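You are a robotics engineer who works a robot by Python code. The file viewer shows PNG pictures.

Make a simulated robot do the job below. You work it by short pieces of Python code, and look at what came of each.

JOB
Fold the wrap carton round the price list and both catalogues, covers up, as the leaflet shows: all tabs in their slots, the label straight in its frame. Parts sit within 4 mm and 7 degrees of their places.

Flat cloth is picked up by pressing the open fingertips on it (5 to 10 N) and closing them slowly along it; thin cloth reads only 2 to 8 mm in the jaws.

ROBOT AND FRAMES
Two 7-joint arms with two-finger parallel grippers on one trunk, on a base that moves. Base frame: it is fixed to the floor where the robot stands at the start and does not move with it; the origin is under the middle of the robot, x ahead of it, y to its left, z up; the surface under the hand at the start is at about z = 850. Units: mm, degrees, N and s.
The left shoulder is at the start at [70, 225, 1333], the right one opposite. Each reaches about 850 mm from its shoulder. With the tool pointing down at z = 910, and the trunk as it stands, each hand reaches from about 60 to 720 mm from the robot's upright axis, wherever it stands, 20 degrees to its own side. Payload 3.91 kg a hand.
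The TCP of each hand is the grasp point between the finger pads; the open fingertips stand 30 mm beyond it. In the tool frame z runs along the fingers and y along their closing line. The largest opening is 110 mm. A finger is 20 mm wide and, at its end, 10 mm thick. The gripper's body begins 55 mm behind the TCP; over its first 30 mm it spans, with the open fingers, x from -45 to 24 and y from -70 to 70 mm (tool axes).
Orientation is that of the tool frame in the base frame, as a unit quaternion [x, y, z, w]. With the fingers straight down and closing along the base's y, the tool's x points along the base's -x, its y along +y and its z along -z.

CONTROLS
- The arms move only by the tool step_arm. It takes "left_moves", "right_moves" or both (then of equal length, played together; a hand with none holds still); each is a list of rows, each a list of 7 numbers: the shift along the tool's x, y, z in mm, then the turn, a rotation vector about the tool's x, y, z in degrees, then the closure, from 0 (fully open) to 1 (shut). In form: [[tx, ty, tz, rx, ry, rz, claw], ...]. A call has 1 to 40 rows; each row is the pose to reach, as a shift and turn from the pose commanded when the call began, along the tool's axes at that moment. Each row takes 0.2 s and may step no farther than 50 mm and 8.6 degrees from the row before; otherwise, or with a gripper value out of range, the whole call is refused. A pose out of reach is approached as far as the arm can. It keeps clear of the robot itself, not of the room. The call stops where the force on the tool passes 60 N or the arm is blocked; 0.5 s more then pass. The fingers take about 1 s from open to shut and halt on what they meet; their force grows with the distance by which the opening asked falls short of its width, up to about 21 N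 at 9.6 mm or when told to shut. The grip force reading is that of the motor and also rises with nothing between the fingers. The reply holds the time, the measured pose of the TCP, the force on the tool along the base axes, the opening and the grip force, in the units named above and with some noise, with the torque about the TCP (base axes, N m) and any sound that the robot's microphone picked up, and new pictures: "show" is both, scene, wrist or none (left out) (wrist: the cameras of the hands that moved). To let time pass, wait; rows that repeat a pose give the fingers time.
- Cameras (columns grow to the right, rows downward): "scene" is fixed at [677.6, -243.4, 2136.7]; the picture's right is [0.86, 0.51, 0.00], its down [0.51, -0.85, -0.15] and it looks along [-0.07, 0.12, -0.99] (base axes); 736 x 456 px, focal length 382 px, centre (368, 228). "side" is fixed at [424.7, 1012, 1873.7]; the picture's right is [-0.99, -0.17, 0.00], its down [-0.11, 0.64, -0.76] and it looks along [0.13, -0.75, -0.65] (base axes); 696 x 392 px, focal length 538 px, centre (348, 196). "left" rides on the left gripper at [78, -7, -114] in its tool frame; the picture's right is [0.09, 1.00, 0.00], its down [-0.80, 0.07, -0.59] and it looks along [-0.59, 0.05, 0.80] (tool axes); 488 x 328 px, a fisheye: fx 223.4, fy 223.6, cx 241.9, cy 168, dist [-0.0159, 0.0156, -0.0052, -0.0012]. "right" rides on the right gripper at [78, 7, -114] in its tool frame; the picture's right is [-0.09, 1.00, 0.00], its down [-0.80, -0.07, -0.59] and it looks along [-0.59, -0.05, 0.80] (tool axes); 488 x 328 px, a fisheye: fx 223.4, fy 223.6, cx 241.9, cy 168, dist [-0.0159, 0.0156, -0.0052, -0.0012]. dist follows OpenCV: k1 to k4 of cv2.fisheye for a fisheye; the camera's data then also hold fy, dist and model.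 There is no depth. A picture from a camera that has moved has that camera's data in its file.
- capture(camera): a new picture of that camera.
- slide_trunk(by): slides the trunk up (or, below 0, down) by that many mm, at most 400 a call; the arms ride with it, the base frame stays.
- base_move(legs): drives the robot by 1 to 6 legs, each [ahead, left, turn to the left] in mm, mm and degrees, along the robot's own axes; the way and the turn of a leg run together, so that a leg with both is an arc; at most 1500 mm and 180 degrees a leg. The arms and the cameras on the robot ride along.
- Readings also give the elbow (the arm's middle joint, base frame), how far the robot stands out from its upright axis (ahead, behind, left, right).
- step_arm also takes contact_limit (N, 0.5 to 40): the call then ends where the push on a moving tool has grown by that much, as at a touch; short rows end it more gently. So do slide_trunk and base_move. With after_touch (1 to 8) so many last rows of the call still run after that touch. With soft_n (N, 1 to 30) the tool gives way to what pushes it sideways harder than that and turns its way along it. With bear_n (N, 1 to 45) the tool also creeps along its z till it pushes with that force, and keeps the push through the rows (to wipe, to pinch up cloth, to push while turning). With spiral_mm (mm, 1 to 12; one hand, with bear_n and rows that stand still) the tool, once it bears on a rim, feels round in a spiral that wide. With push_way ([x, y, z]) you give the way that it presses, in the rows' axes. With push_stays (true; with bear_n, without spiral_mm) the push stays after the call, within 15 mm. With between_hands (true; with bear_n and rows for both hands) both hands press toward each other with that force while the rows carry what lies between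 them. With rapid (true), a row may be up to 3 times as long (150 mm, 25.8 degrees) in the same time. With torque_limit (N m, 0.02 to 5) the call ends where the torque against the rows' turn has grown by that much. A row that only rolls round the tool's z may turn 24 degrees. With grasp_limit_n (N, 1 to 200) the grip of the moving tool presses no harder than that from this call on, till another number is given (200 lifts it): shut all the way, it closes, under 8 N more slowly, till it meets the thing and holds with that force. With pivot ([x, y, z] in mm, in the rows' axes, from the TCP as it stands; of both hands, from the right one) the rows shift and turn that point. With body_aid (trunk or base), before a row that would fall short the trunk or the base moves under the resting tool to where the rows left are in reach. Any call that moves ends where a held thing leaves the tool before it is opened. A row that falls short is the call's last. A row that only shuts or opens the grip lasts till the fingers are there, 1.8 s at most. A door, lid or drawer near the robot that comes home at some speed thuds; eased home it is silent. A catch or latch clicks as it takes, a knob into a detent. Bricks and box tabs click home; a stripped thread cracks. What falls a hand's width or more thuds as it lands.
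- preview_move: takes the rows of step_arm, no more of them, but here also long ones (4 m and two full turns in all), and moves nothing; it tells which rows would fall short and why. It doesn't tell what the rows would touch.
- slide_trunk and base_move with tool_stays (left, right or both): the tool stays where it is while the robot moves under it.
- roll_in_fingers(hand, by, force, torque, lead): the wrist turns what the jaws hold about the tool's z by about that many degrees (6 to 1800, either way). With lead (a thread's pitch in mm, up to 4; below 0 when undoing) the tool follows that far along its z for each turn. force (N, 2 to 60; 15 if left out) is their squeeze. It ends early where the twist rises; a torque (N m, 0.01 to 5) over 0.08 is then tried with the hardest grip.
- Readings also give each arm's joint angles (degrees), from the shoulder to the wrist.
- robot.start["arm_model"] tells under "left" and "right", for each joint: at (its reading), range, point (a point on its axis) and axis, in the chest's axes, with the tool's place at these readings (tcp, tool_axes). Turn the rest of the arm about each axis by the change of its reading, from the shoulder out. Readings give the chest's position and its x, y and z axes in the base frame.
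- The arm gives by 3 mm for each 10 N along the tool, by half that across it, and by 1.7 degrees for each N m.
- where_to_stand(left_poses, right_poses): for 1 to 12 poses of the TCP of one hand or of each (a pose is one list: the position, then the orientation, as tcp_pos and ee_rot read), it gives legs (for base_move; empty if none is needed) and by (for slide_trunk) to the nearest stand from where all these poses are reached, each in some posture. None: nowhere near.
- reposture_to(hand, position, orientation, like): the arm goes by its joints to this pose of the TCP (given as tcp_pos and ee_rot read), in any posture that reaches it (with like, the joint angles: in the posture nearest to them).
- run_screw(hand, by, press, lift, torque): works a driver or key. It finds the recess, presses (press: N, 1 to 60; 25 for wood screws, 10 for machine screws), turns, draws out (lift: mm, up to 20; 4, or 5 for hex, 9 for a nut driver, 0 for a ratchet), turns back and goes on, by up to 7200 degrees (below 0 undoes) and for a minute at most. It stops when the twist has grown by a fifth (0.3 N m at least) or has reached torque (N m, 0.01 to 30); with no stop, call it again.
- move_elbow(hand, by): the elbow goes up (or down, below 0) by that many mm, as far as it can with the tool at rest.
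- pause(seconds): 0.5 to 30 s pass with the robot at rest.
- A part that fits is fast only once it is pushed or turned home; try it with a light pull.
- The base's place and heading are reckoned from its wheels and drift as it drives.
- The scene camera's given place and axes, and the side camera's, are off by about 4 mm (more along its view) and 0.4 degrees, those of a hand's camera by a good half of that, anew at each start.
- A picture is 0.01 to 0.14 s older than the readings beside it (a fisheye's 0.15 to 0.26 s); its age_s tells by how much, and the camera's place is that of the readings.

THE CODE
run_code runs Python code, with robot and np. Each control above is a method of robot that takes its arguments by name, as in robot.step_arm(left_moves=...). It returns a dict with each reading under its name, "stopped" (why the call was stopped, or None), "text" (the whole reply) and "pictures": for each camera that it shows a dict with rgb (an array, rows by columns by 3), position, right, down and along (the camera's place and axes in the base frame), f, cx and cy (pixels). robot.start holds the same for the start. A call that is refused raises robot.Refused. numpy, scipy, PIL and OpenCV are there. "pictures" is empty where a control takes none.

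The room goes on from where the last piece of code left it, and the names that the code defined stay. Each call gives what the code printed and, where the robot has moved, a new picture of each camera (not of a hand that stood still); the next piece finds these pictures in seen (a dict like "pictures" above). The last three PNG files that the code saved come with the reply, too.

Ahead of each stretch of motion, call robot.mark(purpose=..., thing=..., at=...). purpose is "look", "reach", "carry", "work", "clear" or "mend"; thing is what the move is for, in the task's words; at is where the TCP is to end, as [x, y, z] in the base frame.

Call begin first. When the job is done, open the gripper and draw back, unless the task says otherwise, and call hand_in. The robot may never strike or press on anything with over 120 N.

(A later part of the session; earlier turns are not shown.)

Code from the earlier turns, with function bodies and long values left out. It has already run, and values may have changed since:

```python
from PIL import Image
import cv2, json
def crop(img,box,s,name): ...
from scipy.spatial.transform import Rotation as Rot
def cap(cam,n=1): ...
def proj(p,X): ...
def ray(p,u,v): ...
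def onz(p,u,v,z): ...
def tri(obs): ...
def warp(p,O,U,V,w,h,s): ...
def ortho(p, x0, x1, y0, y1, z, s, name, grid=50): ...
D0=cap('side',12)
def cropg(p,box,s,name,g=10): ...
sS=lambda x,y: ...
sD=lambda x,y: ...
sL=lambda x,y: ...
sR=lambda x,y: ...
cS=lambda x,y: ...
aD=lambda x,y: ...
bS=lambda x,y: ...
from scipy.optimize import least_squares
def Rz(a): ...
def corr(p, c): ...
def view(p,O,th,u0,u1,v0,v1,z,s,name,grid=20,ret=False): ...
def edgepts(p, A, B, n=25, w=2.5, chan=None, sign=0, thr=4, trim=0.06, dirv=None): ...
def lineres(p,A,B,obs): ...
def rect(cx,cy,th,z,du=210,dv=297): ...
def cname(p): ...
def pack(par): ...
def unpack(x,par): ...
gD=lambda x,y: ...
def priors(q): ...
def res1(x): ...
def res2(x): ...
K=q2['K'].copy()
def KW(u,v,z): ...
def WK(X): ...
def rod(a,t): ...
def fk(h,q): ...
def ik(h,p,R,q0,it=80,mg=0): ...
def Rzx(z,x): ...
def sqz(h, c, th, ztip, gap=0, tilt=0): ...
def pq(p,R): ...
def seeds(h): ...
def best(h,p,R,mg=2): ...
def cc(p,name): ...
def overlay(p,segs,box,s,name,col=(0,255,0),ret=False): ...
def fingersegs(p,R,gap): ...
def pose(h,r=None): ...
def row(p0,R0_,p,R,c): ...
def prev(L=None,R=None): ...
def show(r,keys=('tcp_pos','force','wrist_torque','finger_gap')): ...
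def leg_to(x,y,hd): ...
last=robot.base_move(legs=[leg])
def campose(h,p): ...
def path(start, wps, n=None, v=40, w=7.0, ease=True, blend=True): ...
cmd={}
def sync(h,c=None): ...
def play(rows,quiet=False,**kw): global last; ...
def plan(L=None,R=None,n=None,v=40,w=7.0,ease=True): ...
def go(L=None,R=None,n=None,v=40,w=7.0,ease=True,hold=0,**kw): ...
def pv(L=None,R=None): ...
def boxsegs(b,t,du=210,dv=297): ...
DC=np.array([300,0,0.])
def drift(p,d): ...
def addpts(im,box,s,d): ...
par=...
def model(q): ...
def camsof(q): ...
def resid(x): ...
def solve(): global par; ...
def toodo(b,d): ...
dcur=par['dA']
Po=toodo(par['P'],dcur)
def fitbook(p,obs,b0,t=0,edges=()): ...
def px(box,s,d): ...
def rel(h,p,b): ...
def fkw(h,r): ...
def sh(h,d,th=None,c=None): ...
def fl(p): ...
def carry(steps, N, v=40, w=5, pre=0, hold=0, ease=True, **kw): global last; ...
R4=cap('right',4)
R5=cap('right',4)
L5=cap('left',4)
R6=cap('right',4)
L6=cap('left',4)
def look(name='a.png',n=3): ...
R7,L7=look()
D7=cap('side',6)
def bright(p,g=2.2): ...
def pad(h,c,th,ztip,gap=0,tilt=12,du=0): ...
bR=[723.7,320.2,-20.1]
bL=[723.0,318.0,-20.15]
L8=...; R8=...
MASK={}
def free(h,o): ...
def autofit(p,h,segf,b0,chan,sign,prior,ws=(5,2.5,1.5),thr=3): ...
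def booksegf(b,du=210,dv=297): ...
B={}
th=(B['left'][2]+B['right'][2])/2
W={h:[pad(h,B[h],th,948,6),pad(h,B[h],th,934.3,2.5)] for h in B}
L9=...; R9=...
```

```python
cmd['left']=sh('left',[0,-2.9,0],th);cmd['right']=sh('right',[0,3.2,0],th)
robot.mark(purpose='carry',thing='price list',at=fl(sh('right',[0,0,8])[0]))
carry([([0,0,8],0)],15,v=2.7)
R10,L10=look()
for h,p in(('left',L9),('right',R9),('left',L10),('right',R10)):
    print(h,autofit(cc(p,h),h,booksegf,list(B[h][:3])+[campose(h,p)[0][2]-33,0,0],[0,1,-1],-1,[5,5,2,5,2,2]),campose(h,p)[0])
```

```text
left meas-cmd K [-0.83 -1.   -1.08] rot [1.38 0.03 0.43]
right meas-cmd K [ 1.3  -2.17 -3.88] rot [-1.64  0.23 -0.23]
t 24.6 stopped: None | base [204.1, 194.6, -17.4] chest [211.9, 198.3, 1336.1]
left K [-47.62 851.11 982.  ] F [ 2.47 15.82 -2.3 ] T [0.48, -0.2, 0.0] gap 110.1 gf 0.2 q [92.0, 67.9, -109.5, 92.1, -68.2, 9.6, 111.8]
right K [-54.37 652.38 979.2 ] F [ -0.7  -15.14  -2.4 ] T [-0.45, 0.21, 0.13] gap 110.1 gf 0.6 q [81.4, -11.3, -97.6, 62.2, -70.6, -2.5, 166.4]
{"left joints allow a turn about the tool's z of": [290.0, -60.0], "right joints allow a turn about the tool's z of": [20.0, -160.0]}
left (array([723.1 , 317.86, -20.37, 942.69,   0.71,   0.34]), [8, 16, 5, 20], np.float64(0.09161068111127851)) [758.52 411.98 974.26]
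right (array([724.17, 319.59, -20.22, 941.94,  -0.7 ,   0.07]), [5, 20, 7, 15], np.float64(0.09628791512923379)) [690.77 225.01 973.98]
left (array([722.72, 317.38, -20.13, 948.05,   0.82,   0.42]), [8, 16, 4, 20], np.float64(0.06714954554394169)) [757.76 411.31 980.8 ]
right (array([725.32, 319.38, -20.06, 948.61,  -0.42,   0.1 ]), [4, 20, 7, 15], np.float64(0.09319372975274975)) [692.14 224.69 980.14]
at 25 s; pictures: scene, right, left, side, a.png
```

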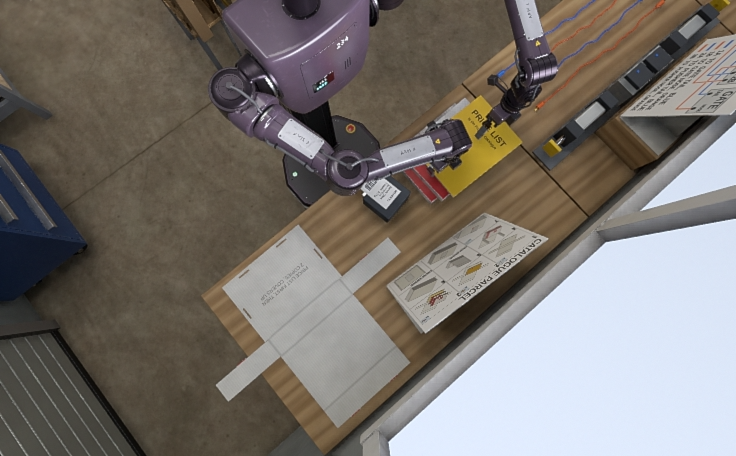

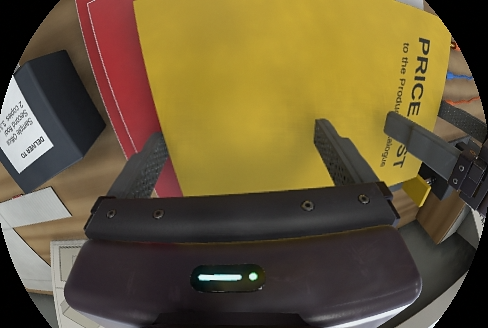

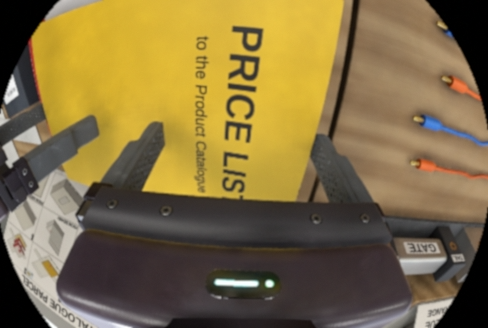

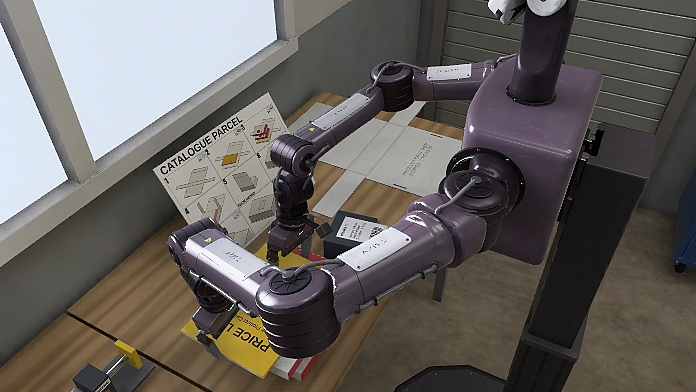

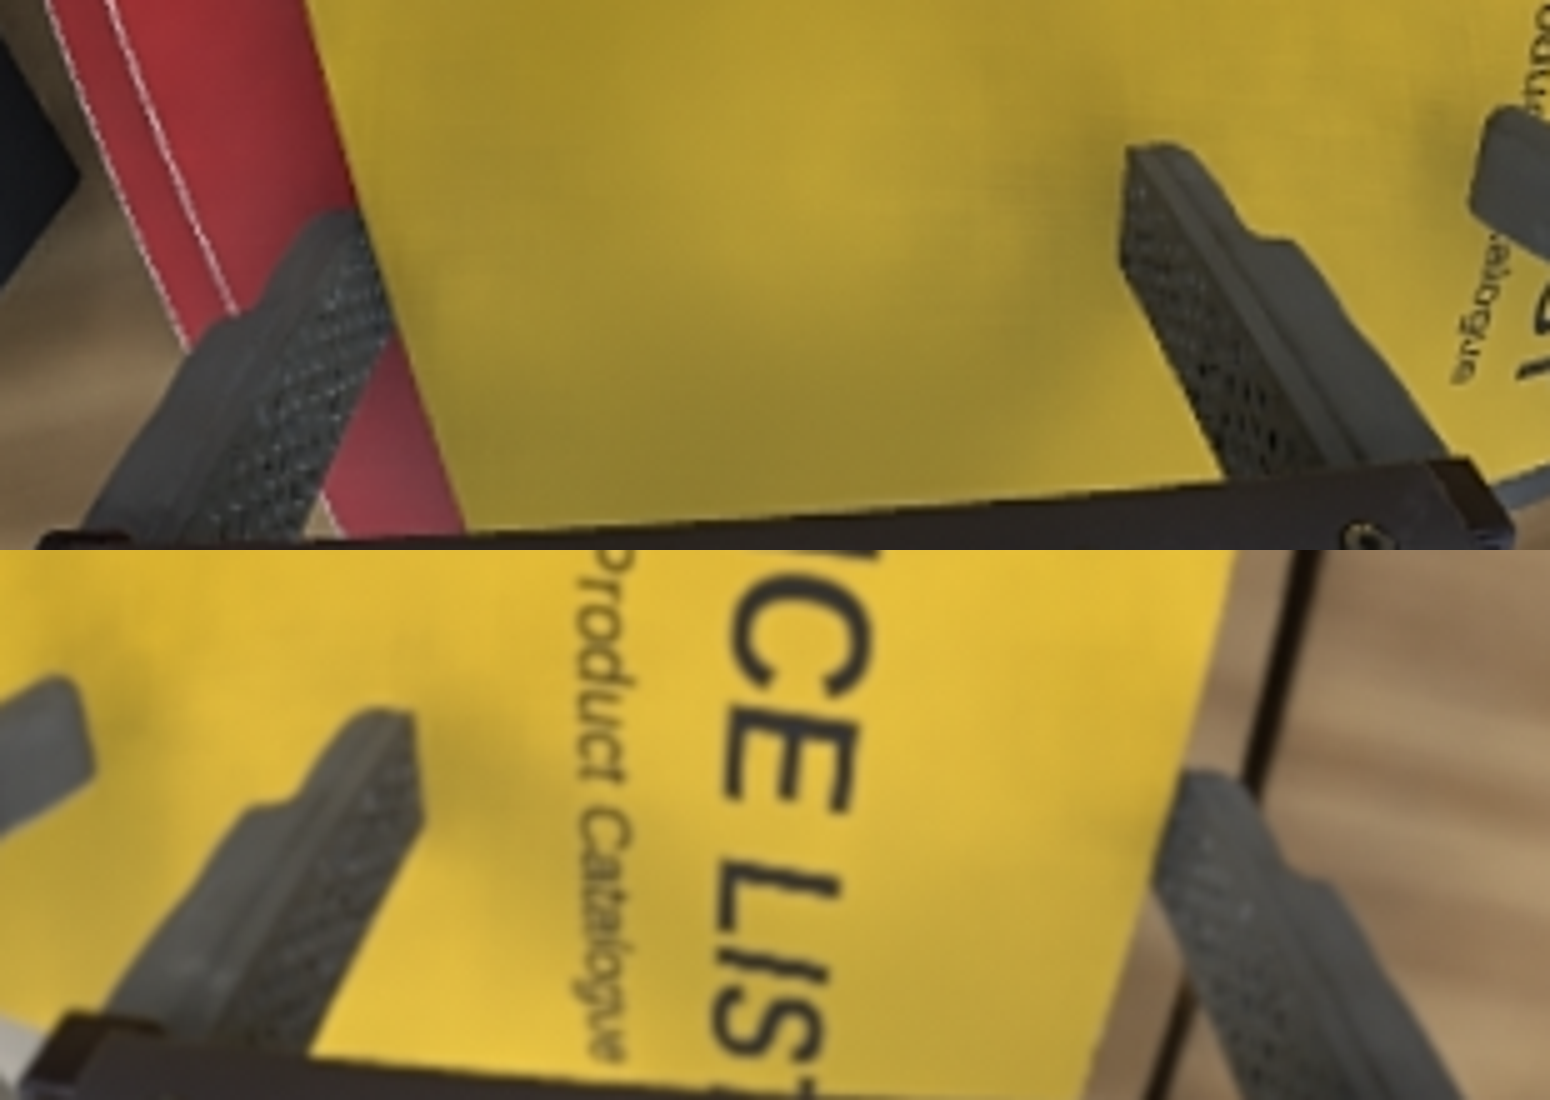

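```python
Pk=WK([724,318.4,0]);print(Pk)
d1=Rz(K[2])@[-6,-25,18];d2=Rz(K[2])@[-110-Pk[0],215-Pk[1],18];dth=K[2]+20.1
def pvcarry(steps):
    mid=(cmd['left'][0]+cmd['right'][0])/2
    W={h:[(mid+np.array(d)+Rz(a)@(cmd[h][0]-mid),Rz(a)@cmd[h][1],0) for d,a in steps] for h in cmd};return pv(W['left'],W['right'])
if pvcarry([(d1,0),(d2,dth),(d2-[0,0,105],dth)]):
    robot.mark(purpose='carry',thing='price list',at=fl(KW(-110,-100,895)))
    carry([(d1,0),(d2,dth)],16,v=32)
```

```text
[-51.21 752.25   0.  ]
every row is in reach
left meas-cmd K [  1.46 -29.32  -2.18] rot [ 0.47  0.08 -0.32]
right meas-cmd K [-0.19 22.47 -1.78] rot [0.32 0.   0.03]
t 29.0 stopped: None | base [204.1, 194.6, -17.4] chest [208.0, 192.2, 1334.1]
left K [-108.02  285.63  998.9 ] F [-0.63  0.32  0.3 ] T [-0.01, -0.02, 0.05] gap 110.0 gf 0.0 q [80.7, -12.2, -94.0, 71.3, -73.5, -6.4, 170.8]
right K [-110.74  139.68  999.3 ] F [ 0.48  0.47 -0.1 ] T [-0.04, 0.02, 0.03] gap 110.0 gf 0.0 q [75.1, 80.2, -87.9, 110.8, -72.6, 3.5, 120.7]
{"left joints allow a turn about the tool's z of": [170.0, -10.0], "right joints allow a turn about the tool's z of": [50.0, -290.0]}
at 29 s; pictures: scene, right, left, side
```

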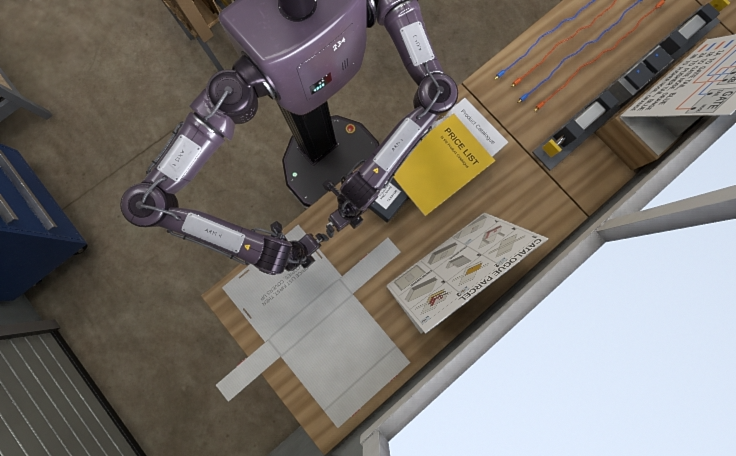

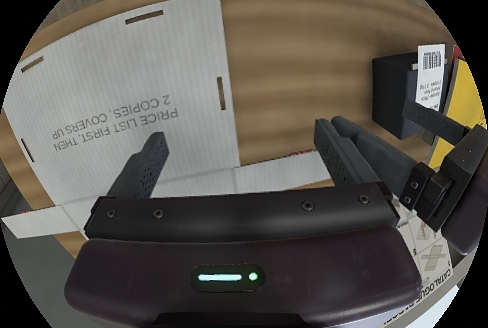

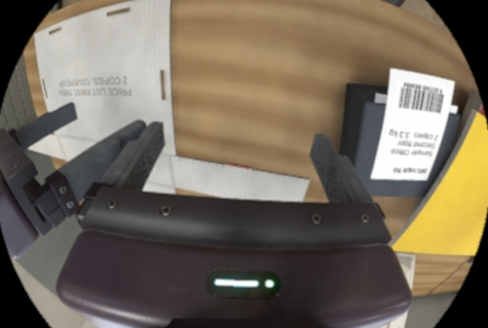

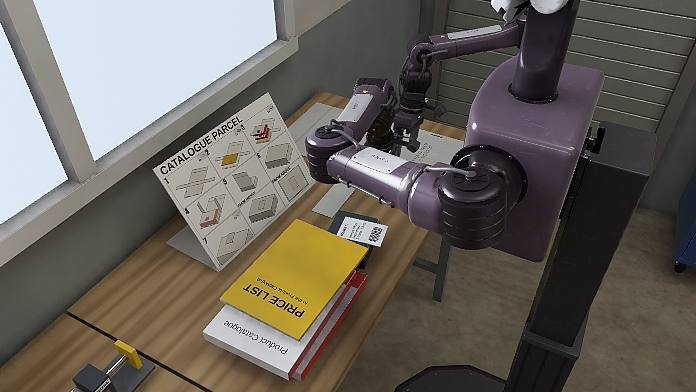

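```python
S11=cap('scene',6);D11=cap('side',6);R11=cap('right',4);L11=cap('left',4);r11=last
def undrift(p,d):
    R=Rz(d[2]).T;q=dict(p);q['position']=DC+R@(p['position']-[d[0],d[1],0]-DC)
    for k in('right','down','along'): q[k]=R@p[k]
    return q
def fx(p,name): return undrift(cc(p,name),dcur)
b,e=fitbook(fx(D11,'side'),{'fl':np.array([220,298.]),'nl':np.array([300,337.]),'nr':np.array([370,248.]),'fr':np.array([296,218.5])},list(Po)+[940]);print(b,e)
bP,n,e=autofit(fx(D11,'side'),'side',booksegf,list(b[:3])+[940.5],[0,1,-1],-1,[9,9,3,.5],ws=(3,1.5));print(bP,n,e,WK([bP[0],bP[1],0]))
print(autofit(fx(S11,'scene'),'scene',booksegf,bP,[0,1,-1],-1,[9,9,3,.5],ws=(2,1.5)))
sg=boxsegs(bP,8)+boxsegs(list(toodo(par['C2'],dcur))+[932.6],27.5)+boxsegs(list(toodo(par['C1'],dcur))+[905.3],27.5)+boxsegs(list(toodo(par['Lb'],dcur))+[927],0,115.1,77.3)
overlay(fx(D11,'side'),sg,(190,195,400,392),6,'a.png');overlay(fx(S11,'scene'),sg,(350,85,530,230),7,'b.png');overlay(cc(L11,'left'),sg,(300,40,488,270),5,'c.png')
```

```text
[677.2  212.68 -19.87 936.01] 1.2709293393683652
[675.98 219.66 -20.32 940.52] [42, 30, 42, 30] 0.127273936088775 [-66.68 643.55   0.  ]
(array([676.14, 222.2 , -20.22, 933.78]), [18, 29, 42, 24], np.float64(0.08967309866085227))
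at 29 s; pictures: a.png, b.png, c.png
```

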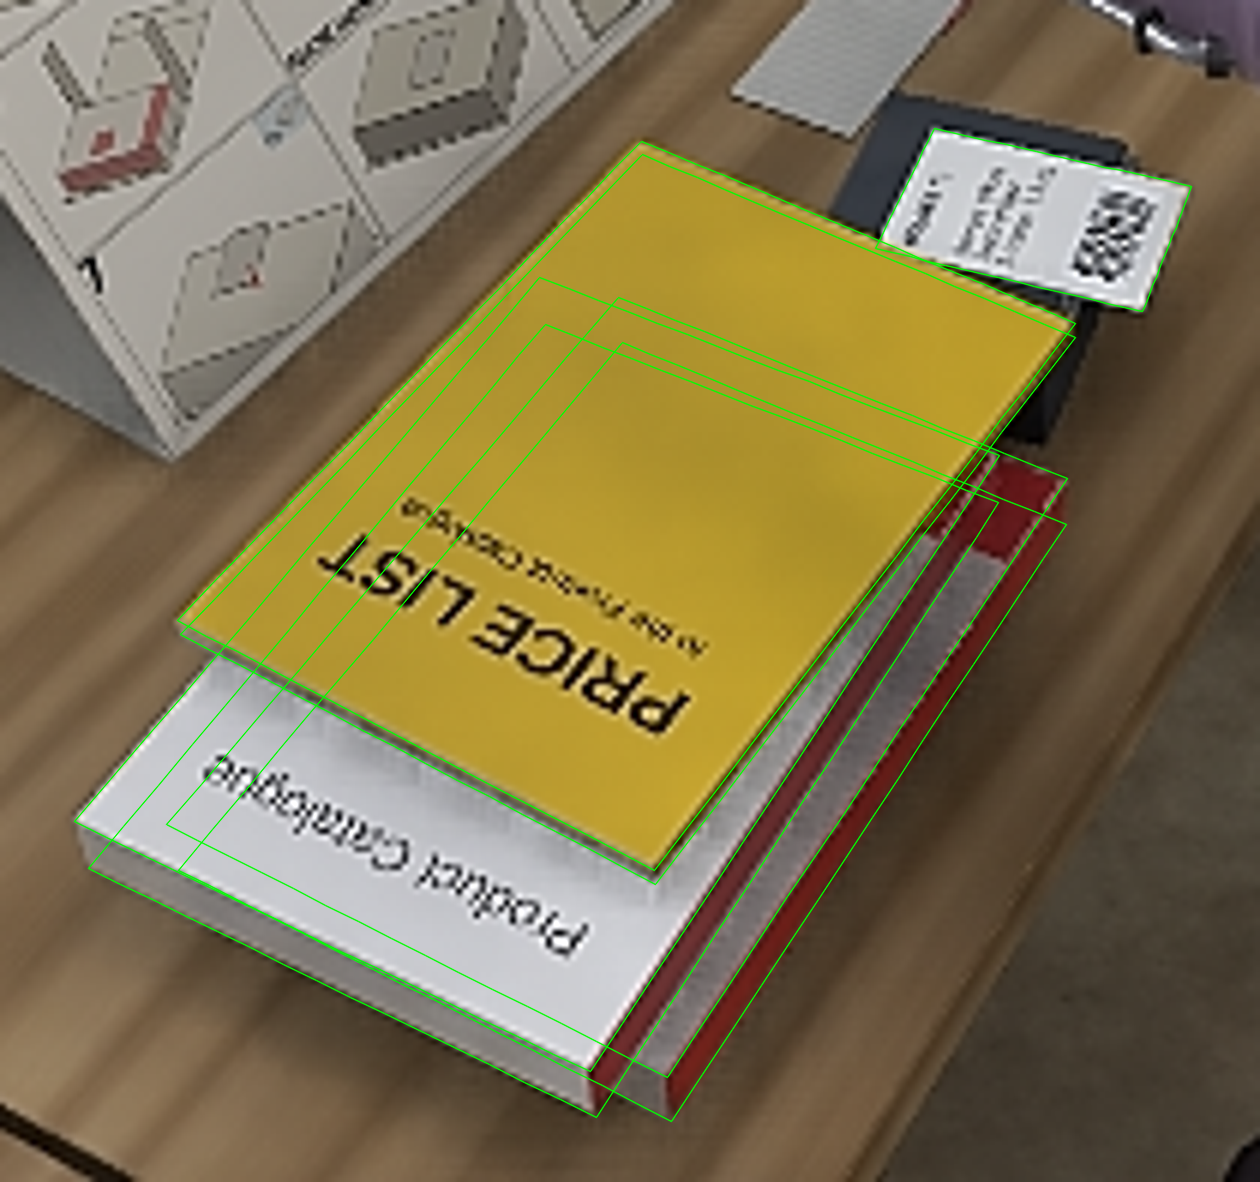

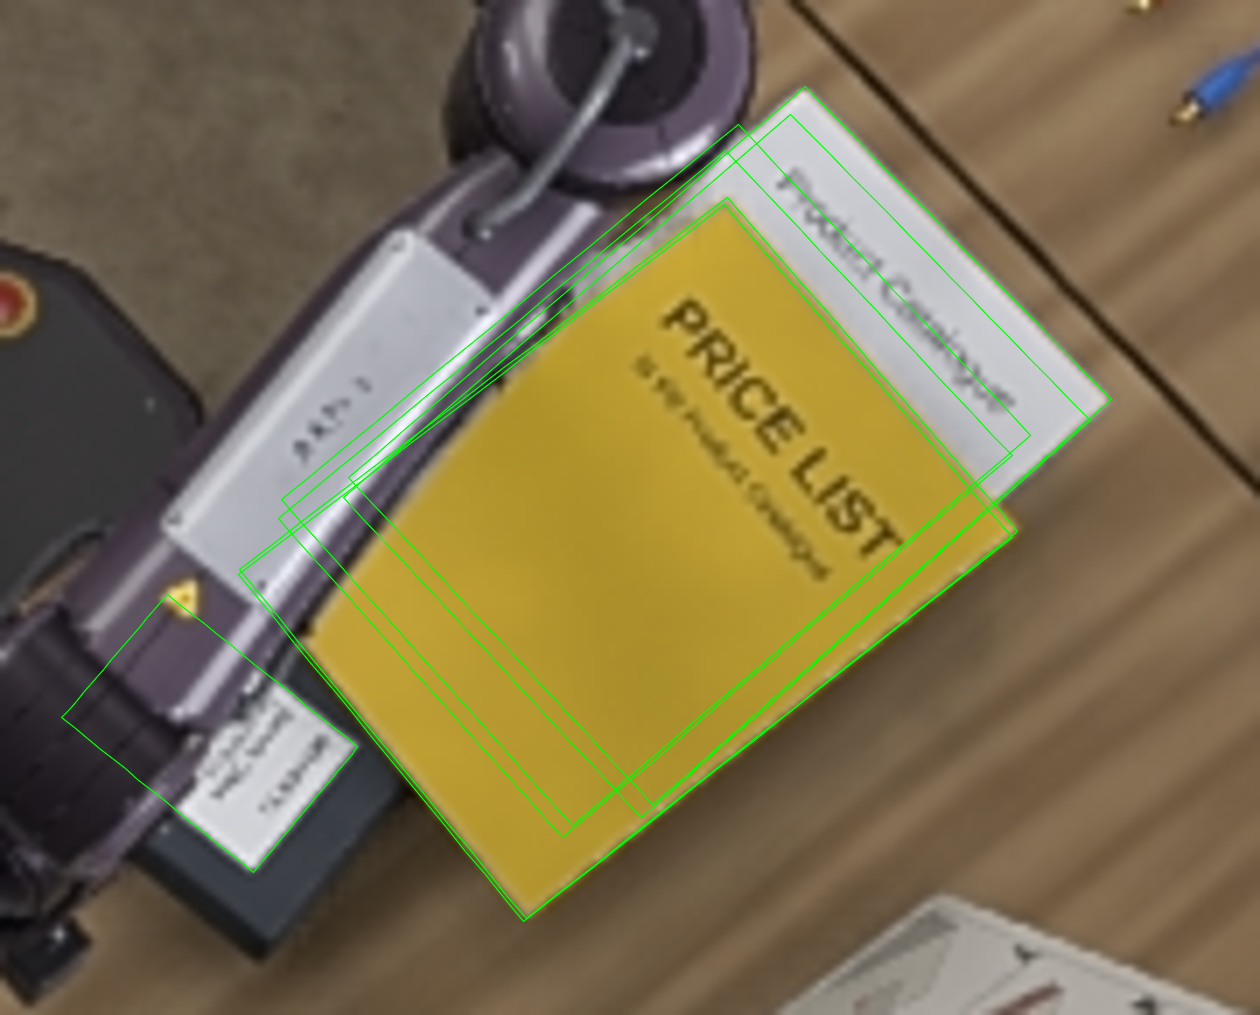

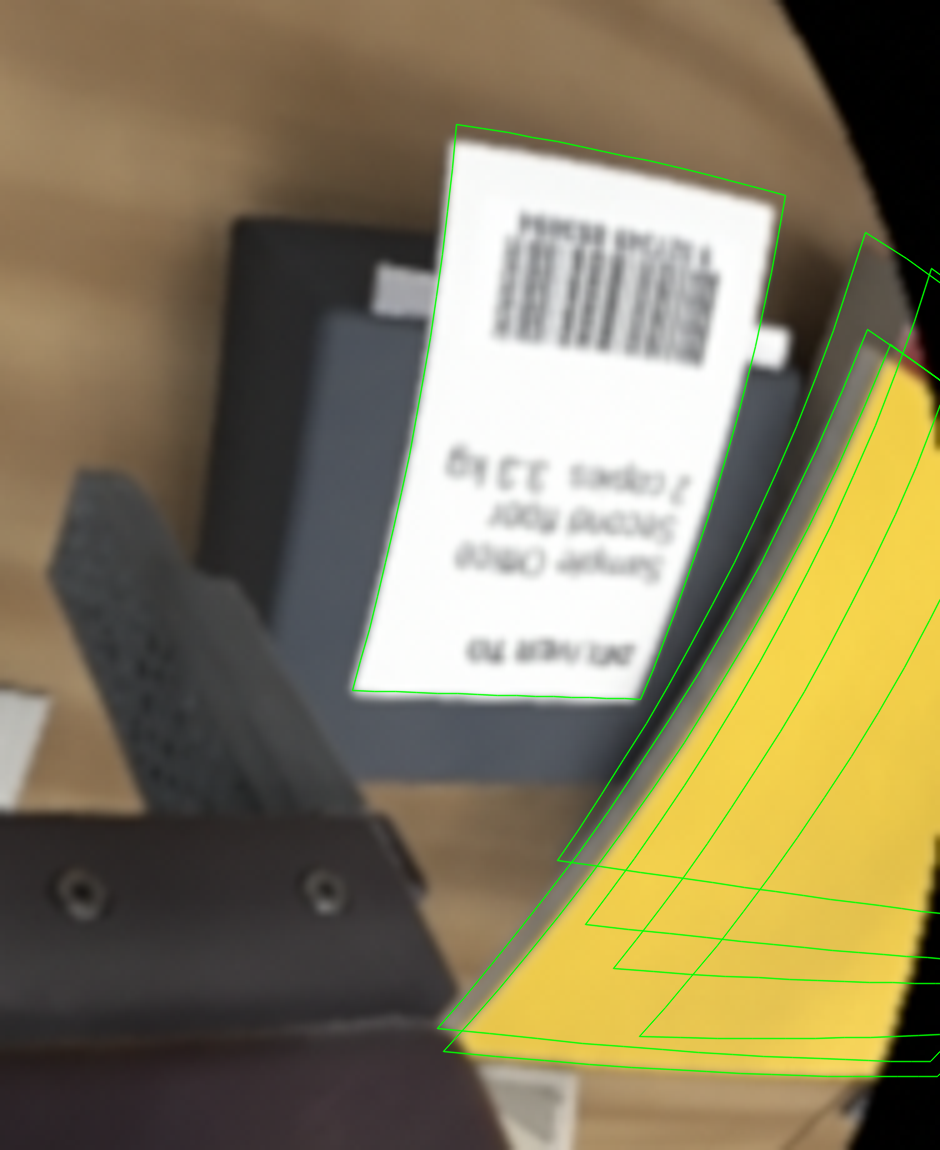

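```python
def csync(h,p=None):
    p=p or cap(h);cmd[h]=(campose(h,p)[0],cmd[h][1],cmd[h][2])
csync('left',L11);csync('right',R11)
bP=np.array([676.1,220.3,-20.27])
W={h:[pad(h,bP,bP[2],968,8,13)] for h in cmd}
if pv(W['left'],W['right']):
    robot.mark(purpose='mend',thing='price list',at=fl(W['right'][-1][0]))
    go(W['left'],W['right'],v=45)
    R12=cap('right',3);L12=cap('left',3)
    for h,p in(('left',L12),('right',R12)):
        B[h],n,e=autofit(cc(p,h),h,booksegf,list(bP)+[940.8],[0,1,-1],-1,[5,5,2,3]);print(h,B[h],n,e,campose(h,p)[0]-cmd[h][0])
```

```text
every row is in reach
left meas-cmd K [-2.02  0.75  2.2 ] rot [-0.05 -0.1   0.11]
right meas-cmd K [-1.62 -0.87  0.2 ] rot [ 0.   -0.36  0.05]
t 31.9 stopped: None | base [204.1, 194.7, -17.4] chest [208.9, 198.2, 1334.1]
left K [ -64.12  754.51 1011.8 ] F [-0.1  -0.35  0.4 ] T [-0.01, 0.0, 0.01] gap 110.0 gf 0.0 q [84.2, 65.5, -94.4, 104.7, -73.4, 5.4, 126.1]
right K [ -73.04  533.77 1009.8 ] F [ 0.88 -0.14 -0.3 ] T [0.03, 0.0, -0.04] gap 110.0 gf 0.0 q [78.3, 15.5, -88.2, 93.4, -76.1, -9.4, 168.2]
{"left joints allow a turn about the tool's z of": [300.0, -50.0], "right joints allow a turn about the tool's z of": [0.0, -360.0]}
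left [677.75 219.51 -20.38 939.97] [23, 25, 6, 26] 0.11328683637052528 [0.16 1.65 3.07]
right [678.05 220.51 -20.09 940.46] [21, 24, 7, 24] 0.012879454683017835 [-1.45  0.5   0.02]
at 32 s; pictures: scene, right, left, side
```

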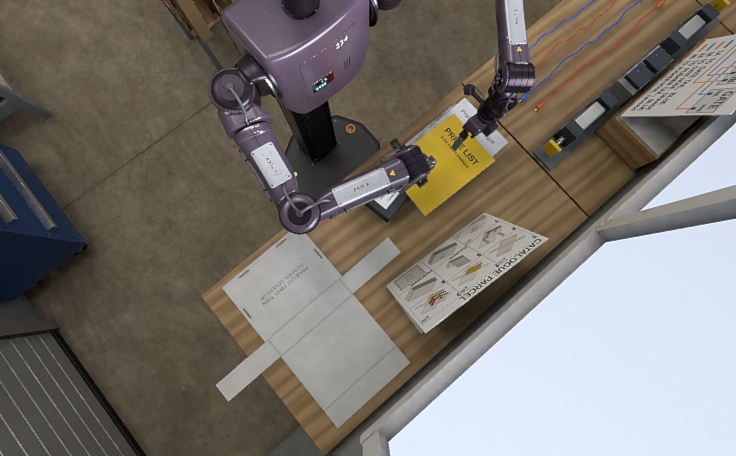

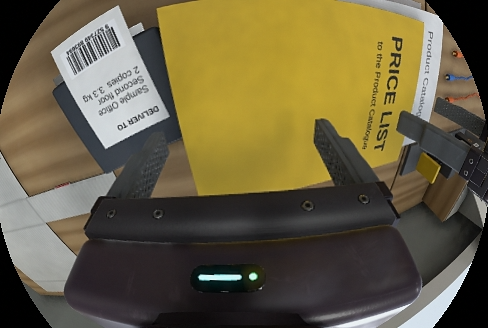

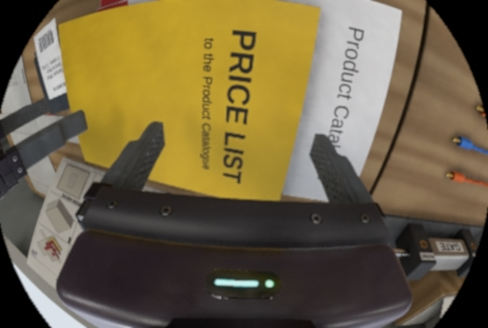

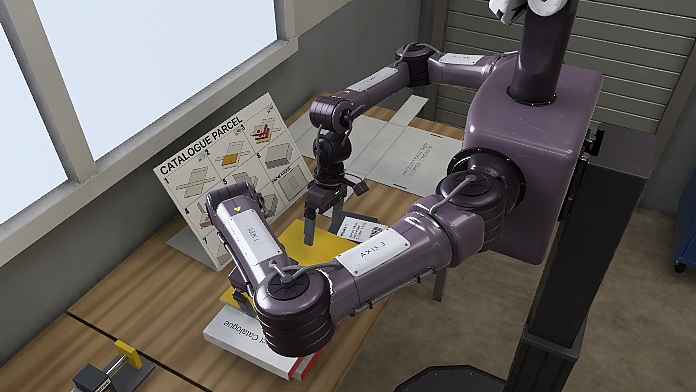

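```python
csync('left',L12);csync('right',R12)
th=(B['left'][2]+B['right'][2])/2
W={h:[pad(h,B[h],th,948,5,13),pad(h,B[h],th,B[h][3]-6.8,1.5,13)] for h in B}
robot.mark(purpose='mend',thing='price list',at=fl(W['right'][-1][0]))
go(W['left'],W['right'],v=13)
carry([([0,0,0],0)],24,hold=5,ease=False)
def sqf(): return [(Rz(K[2]).T@np.array(last[h+'_force']))[1] for h in('left','right')]
def fz(): return last['left_force'][2]+last['right_force'][2]
if sqf()[0]>17:
    robot.mark(purpose='carry',thing='price list',at=fl(sh('right',[-20,0,24])[0]))
    carry([([0,0,5],0),(Rz(K[2])@[-20,0,24],0)],24,v=5)
R13,L13=look()
for h,p in(('left',L13),('right',R13)):
    c=(campose('left',L13)[0]+campose('right',R13)[0])/2
    print(h,autofit(cc(p,h),h,booksegf,[c[0],c[1],th,c[2]-32,0,0],[0,1,-1],-1,[5,5,2,5,2,2]),campose(h,p)[0])
```

```text
left meas-cmd K [-1.54  0.77 -0.98] rot [ 0.33 -0.28  0.11]
right meas-cmd K [ 0.6  -0.78  0.13] rot [ 0.02 -0.48  0.01]
t 33.2 stopped: None | base [204.1, 194.6, -17.4] chest [208.8, 198.1, 1334.2]
left K [-62.17 747.78 973.8 ] F [0.55 0.91 1.6 ] T [0.19, -0.11, -0.03] gap 110.0 gf 0.0 q [79.7, 63.1, -95.7, 102.3, -68.7, 2.4, 125.2]
right K [-68.69 541.15 975.4 ] F [-0.54 -0.28  0.6 ] T [0.01, -0.02, 0.06] gap 110.0 gf 0.1 q [75.4, 13.6, -90.5, 88.7, -72.5, -11.5, 164.6]
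{"left joints allow a turn about the tool's z of": [310.0, -50.0], "right joints allow a turn about the tool's z of": [10.0, -360.0]}
left meas-cmd K [-2.44 -3.3  -1.28] rot [ 2.39 -0.05  0.68]
right meas-cmd K [ 1.54  1.84 -1.67] rot [-2.38  0.03 -0.13]
t 34.5 stopped: None | base [204.1, 194.6, -17.4] chest [208.7, 198.4, 1334.2]
left K [-63.06 743.71 973.5 ] F [ 0.47 23.37 -0.9 ] T [0.82, -0.39, -0.02] gap 110.1 gf 0.6 q [79.7, 61.7, -95.7, 102.6, -70.0, 0.2, 127.5]
right K [-67.75 543.77 973.6 ] F [ -0.96 -22.16   1.2 ] T [-0.84, 0.38, 0.09] gap 110.1 gf 0.0 q [75.9, 10.8, -91.0, 85.8, -74.7, -11.4, 165.3]
{'left_mean force': [6.01, 15.9, 0.02], 'right_mean force': [-5.98, -14.93, 1.73], "left joints allow a turn about the tool's z of": [310.0, -40.0], "right joints allow a turn about the tool's z of": [10.0, -360.0]}
left meas-cmd K [-2.47 -4.71 -2.88] rot [ 2.4  -0.06  0.57]
right meas-cmd K [ 1.15  2.53 -2.67] rot [-2.49  0.   -0.02]
t 36.6 stopped: None | base [204.1, 194.6, -17.4] chest [209.2, 198.2, 1334.1]
left K [-83.1  742.31 995.9 ] F [ 0.79 23.99 -3.  ] T [0.83, -0.31, -0.04] gap 110.1 gf 0.3 q [81.2, 65.5, -93.9, 109.1, -73.0, 0.6, 130.4]
right K [-88.14 544.45 996.6 ] F [ -1.75 -25.57  -1.2 ] T [-0.8, 0.32, 0.11] gap 110.1 gf 0.5 q [76.9, 11.9, -88.9, 92.0, -78.1, -11.7, 170.4]
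{"left joints allow a turn about the tool's z of": [310.0, -40.0], "right joints allow a turn about the tool's z of": [0.0, -360.0]}
left (array([657.55, 225.68, -20.01, 964.04,   1.2 ,  -0.16]), [10, 15, 4, 22], np.float64(0.08832595619802305)) [691.04 320.43 996.64]
right (array([658.12, 227.41, -19.71, 964.57,   0.31,   0.13]), [4, 19, 7, 15], np.float64(0.0549531823222176)) [625.62 133.15 997.14]
at 37 s; pictures: scene, right, left, side, a.png
```

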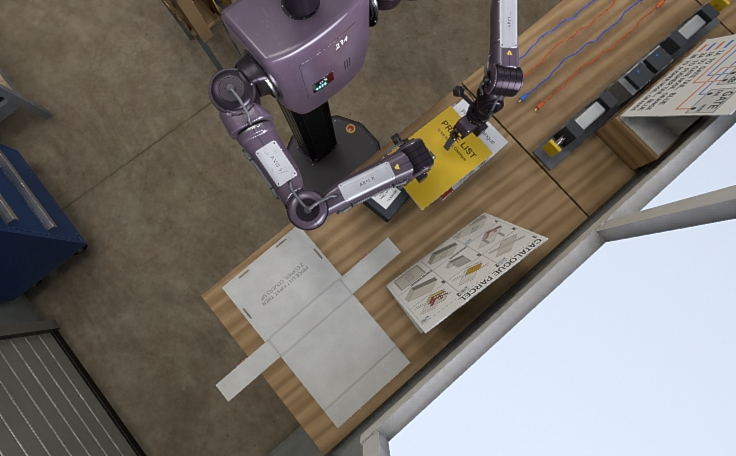

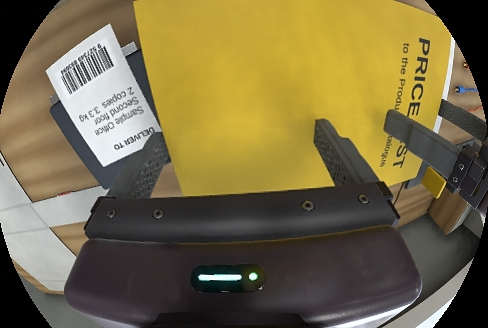

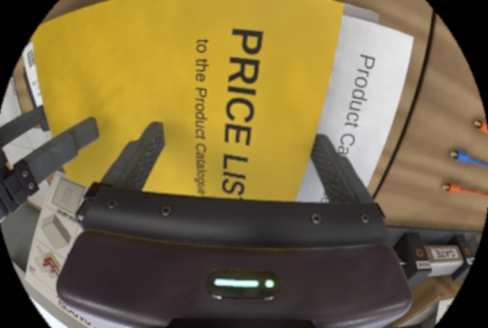

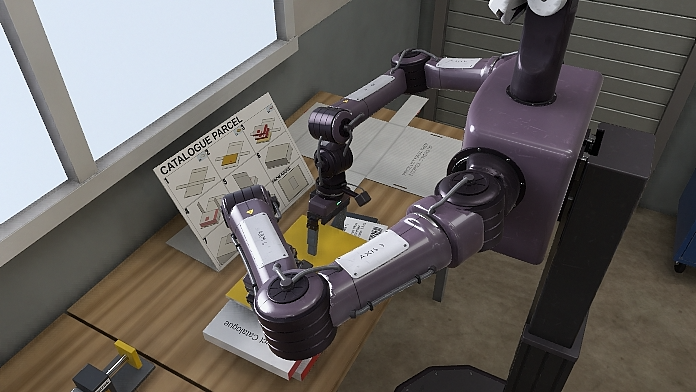

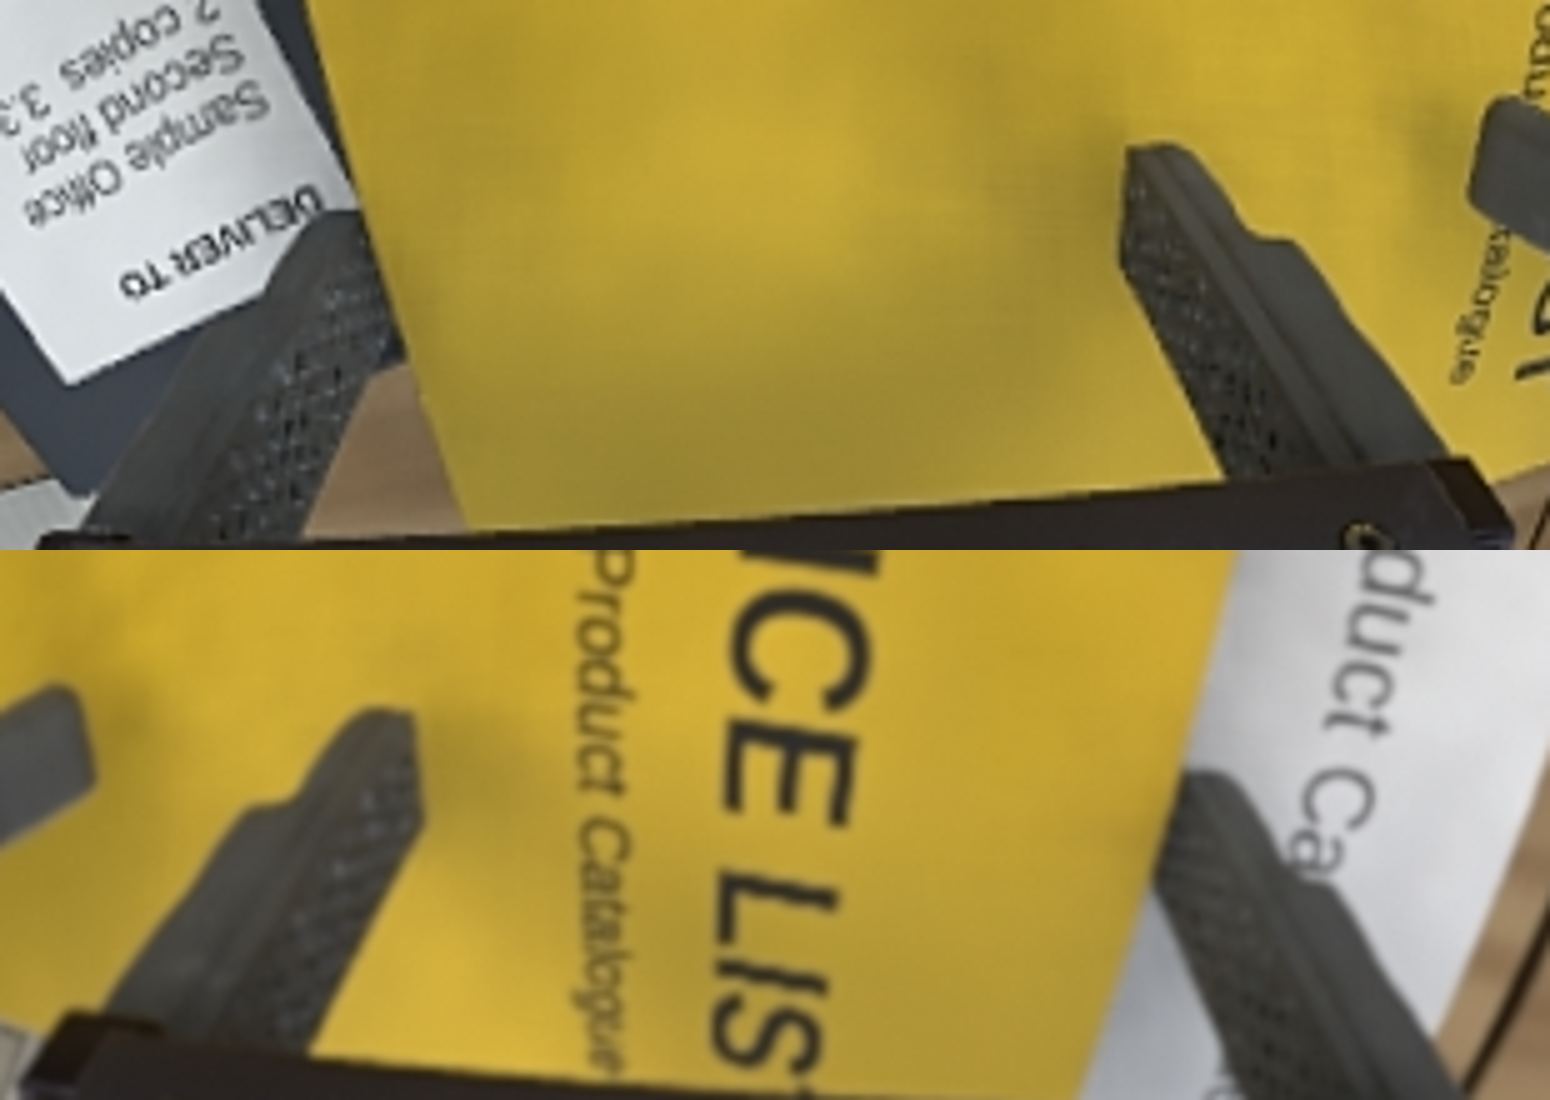

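```python
def drive(legs,**kw):
    global last
    x0,y0,h0=last['robot x, y, heading'];last=robot.base_move(legs=legs,**kw);x1,y1,h1=last['robot x, y, heading']
    R=Rz(h1-h0)
    for h in cmd: cmd[h]=(R@(cmd[h][0]-[x0,y0,0])+[x1,y1,0],R@cmd[h][1],cmd[h][2])
    show(last);print('stand K',WK([x1,y1,0]),h1-K[2])
def leg_carry(b,t):
    x0,y0,h0=last['robot x, y, heading'];dth=t[2]-b[2]
    X=Rz(dth)@np.array([x0-b[0],y0-b[1],0])+[t[0],t[1],0];print('to stand',WK(X));return leg_to(X[0],X[1],h0+dth)
tg=KW(-110,0,0)
leg=leg_carry([657.8,226.5,-19.9],[tg[0],tg[1],K[2]]);print(leg)
robot.mark(purpose='carry',thing='price list',at=fl(KW(-110,-100,997)))
drive([leg])
R14=cap('right',4);L14=cap('left',4);S14=cap('scene',6);D14=cap('side',6)
```

```text
to stand [-525.75 -184.43    0.  ]
[-34.44225837082344, -658.955043727772, 2.06387984674339]
t 40.8 stopped: None | base [-1.7, -418.2, -14.5] chest [4.1, -415.5, 1334.8]
left K [-104.61  114.76  996.9 ] F [-0.37 24.99 -2.4 ] T [0.82, -0.24, 0.0] gap 110.1 gf 0.0 q [81.2, 65.5, -93.9, 109.1, -73.0, 0.6, 130.4]
right K [-99.66 -83.14 996.1 ] F [ -0.   -24.48  -2.8 ] T [-0.8, 0.27, 0.07] gap 110.1 gf 0.5 q [76.9, 12.0, -88.9, 92.0, -78.1, -11.7, 170.4]
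stand K [-516.41 -171.22    0.  ] 3.3361201532566085
at 41 s; pictures: scene, right, left, side
```

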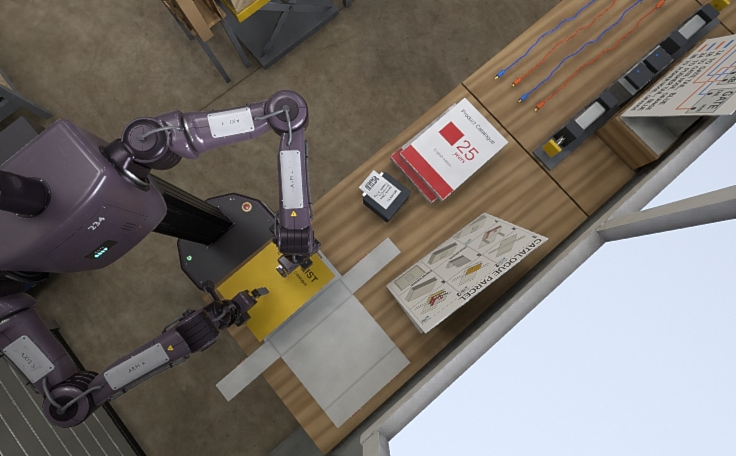

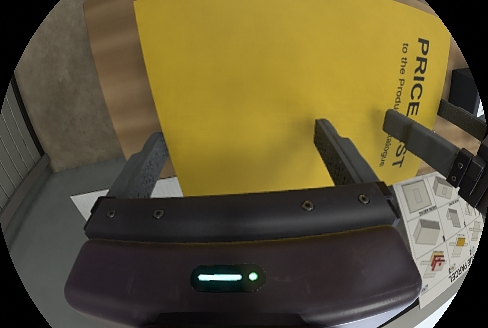

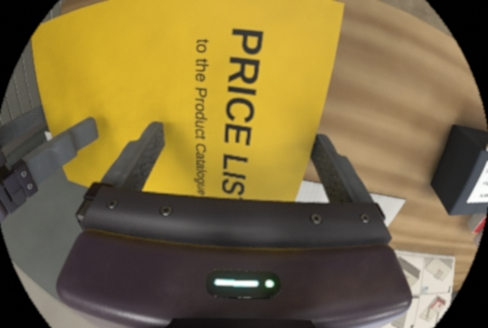

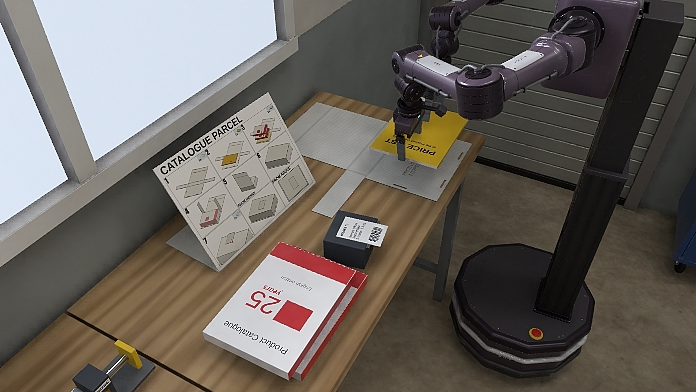

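```python
Kw=par['K'].copy()
def multifit(views,segf,b0,chan,sign,prior,ws=(4,2,1.5),thr=3):
    b=np.array(b0,float);b0=b.copy()
    for w in ws:
        obs=[[free(h,edgepts(p,A,B,n=max(4,int(np.linalg.norm(B-A)/7)),w=w,chan=chan,sign=sign,dirv=d,thr=thr,trim=min(0.2,5/np.linalg.norm(B-A)))) for A,B,d in segf(b)] for p,h in views]
        f=lambda x:np.concatenate([lineres(p,A,B,o)/0.4 for (p,h),ob in zip(views,obs) for (A,B,d),o in zip(segf(x),ob)]+[(x-b0)/prior])
        s=least_squares(f,b,loss='cauchy',f_scale=w);b=s.x
    return b,[[len(o) for o in ob] for ob in obs],np.median(np.abs(s.fun))*0.4
def inK(b,Kf):
    d=Rz(Kf[2]).T@np.array([b[0]-Kf[0],b[1]-Kf[1],0]);return np.array([d[0],d[1],b[2]-Kf[2]])
def setdrift(bw,bo):
    global dcur
    a=bw[2]-bo[2];t=np.array([bw[0],bw[1],0])-DC-Rz(a)@(np.array([bo[0],bo[1],0])-DC);dcur=np.array([t[0],t[1],a]);K[:3]=toodo(Kw,dcur);print('drift',dcur,'K',K)
c=(campose('left',L14)[0]+campose('right',R14)[0])/2
bo=[]
for h,p in(('left',L14),('right',R14)):
    r=autofit(cc(p,h),h,booksegf,[c[0],c[1],-17,c[2]-32,0,0],[0,1,-1],-1,[5,5,2,5,2,2]);print(h,r);bo.append(r[0])
bo=np.mean(bo,0)
bw,n,e=multifit([(cc(S14,'scene'),'s'),(cc(D14,'side'),'d')],booksegf,bo[:4],[0,1,-1],-1,[20,20,3,2]);print(bw,n,e,inK(bw,Kw))
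setdrift(bw,bo)
def cartonsegs(Kf,z=853.2):
    T=lambda u,v:np.array([Kf[0],Kf[1],z])+Rz(Kf[2])@[u,v,0]
    o=[(-232.2,163.6),(0,163.6),(0.7,366.8),(67,366.8),(67,153.2),(356,153.2)];o=o+[(u,-v) for u,v in o[::-1]]
    S=[(T(*o[i-1]),T(*o[i])) for i in range(len(o))]
    for u0,u1,v0,v1 in[(-131,-89,149,155),(-131,-89,-155,-149),(-223,-217,59,101),(-223,-217,-101,-59)]:
        r=[(u0,v0),(u0,v1),(u1,v1),(u1,v0)];S+=[(T(*r[i-1]),T(*r[i])) for i in range(4)]
    return S
overlay(cc(D14,'side'),cartonsegs(Kw)+boxsegs(bw,0),(290,85,500,225),6,'a.png')
Image.fromarray(np.vstack([overlay(cc(R14,'right'),cartonsegs(K),(0,0,488,230),3,'',ret=True),overlay(cc(L14,'left'),cartonsegs(K),(0,0,488,230),3,'',ret=True)])).save('b.png')
```

```text
left (array([ 450.39, -367.35,  -17.28,  964.73,    0.53,    0.26]), [9, 15, 4, 20], np.float64(0.07953049963193012))
right (array([ 450.26, -364.87,  -17.15,  964.35,   -0.38,    0.14]), [5, 21, 6, 17], np.float64(0.06650494221784904))
[ 435.33 -376.08  -17.84  963.89] [[31, 14, 42, 17], [40, 27, 24, 7]] 0.10523790402485965 [-110.9     3.27    0.41]
drift [-11.01  -8.35  -0.62] K [ 555.04 -402.79  -17.62  853.53]
at 41 s; pictures: a.png, b.png
```

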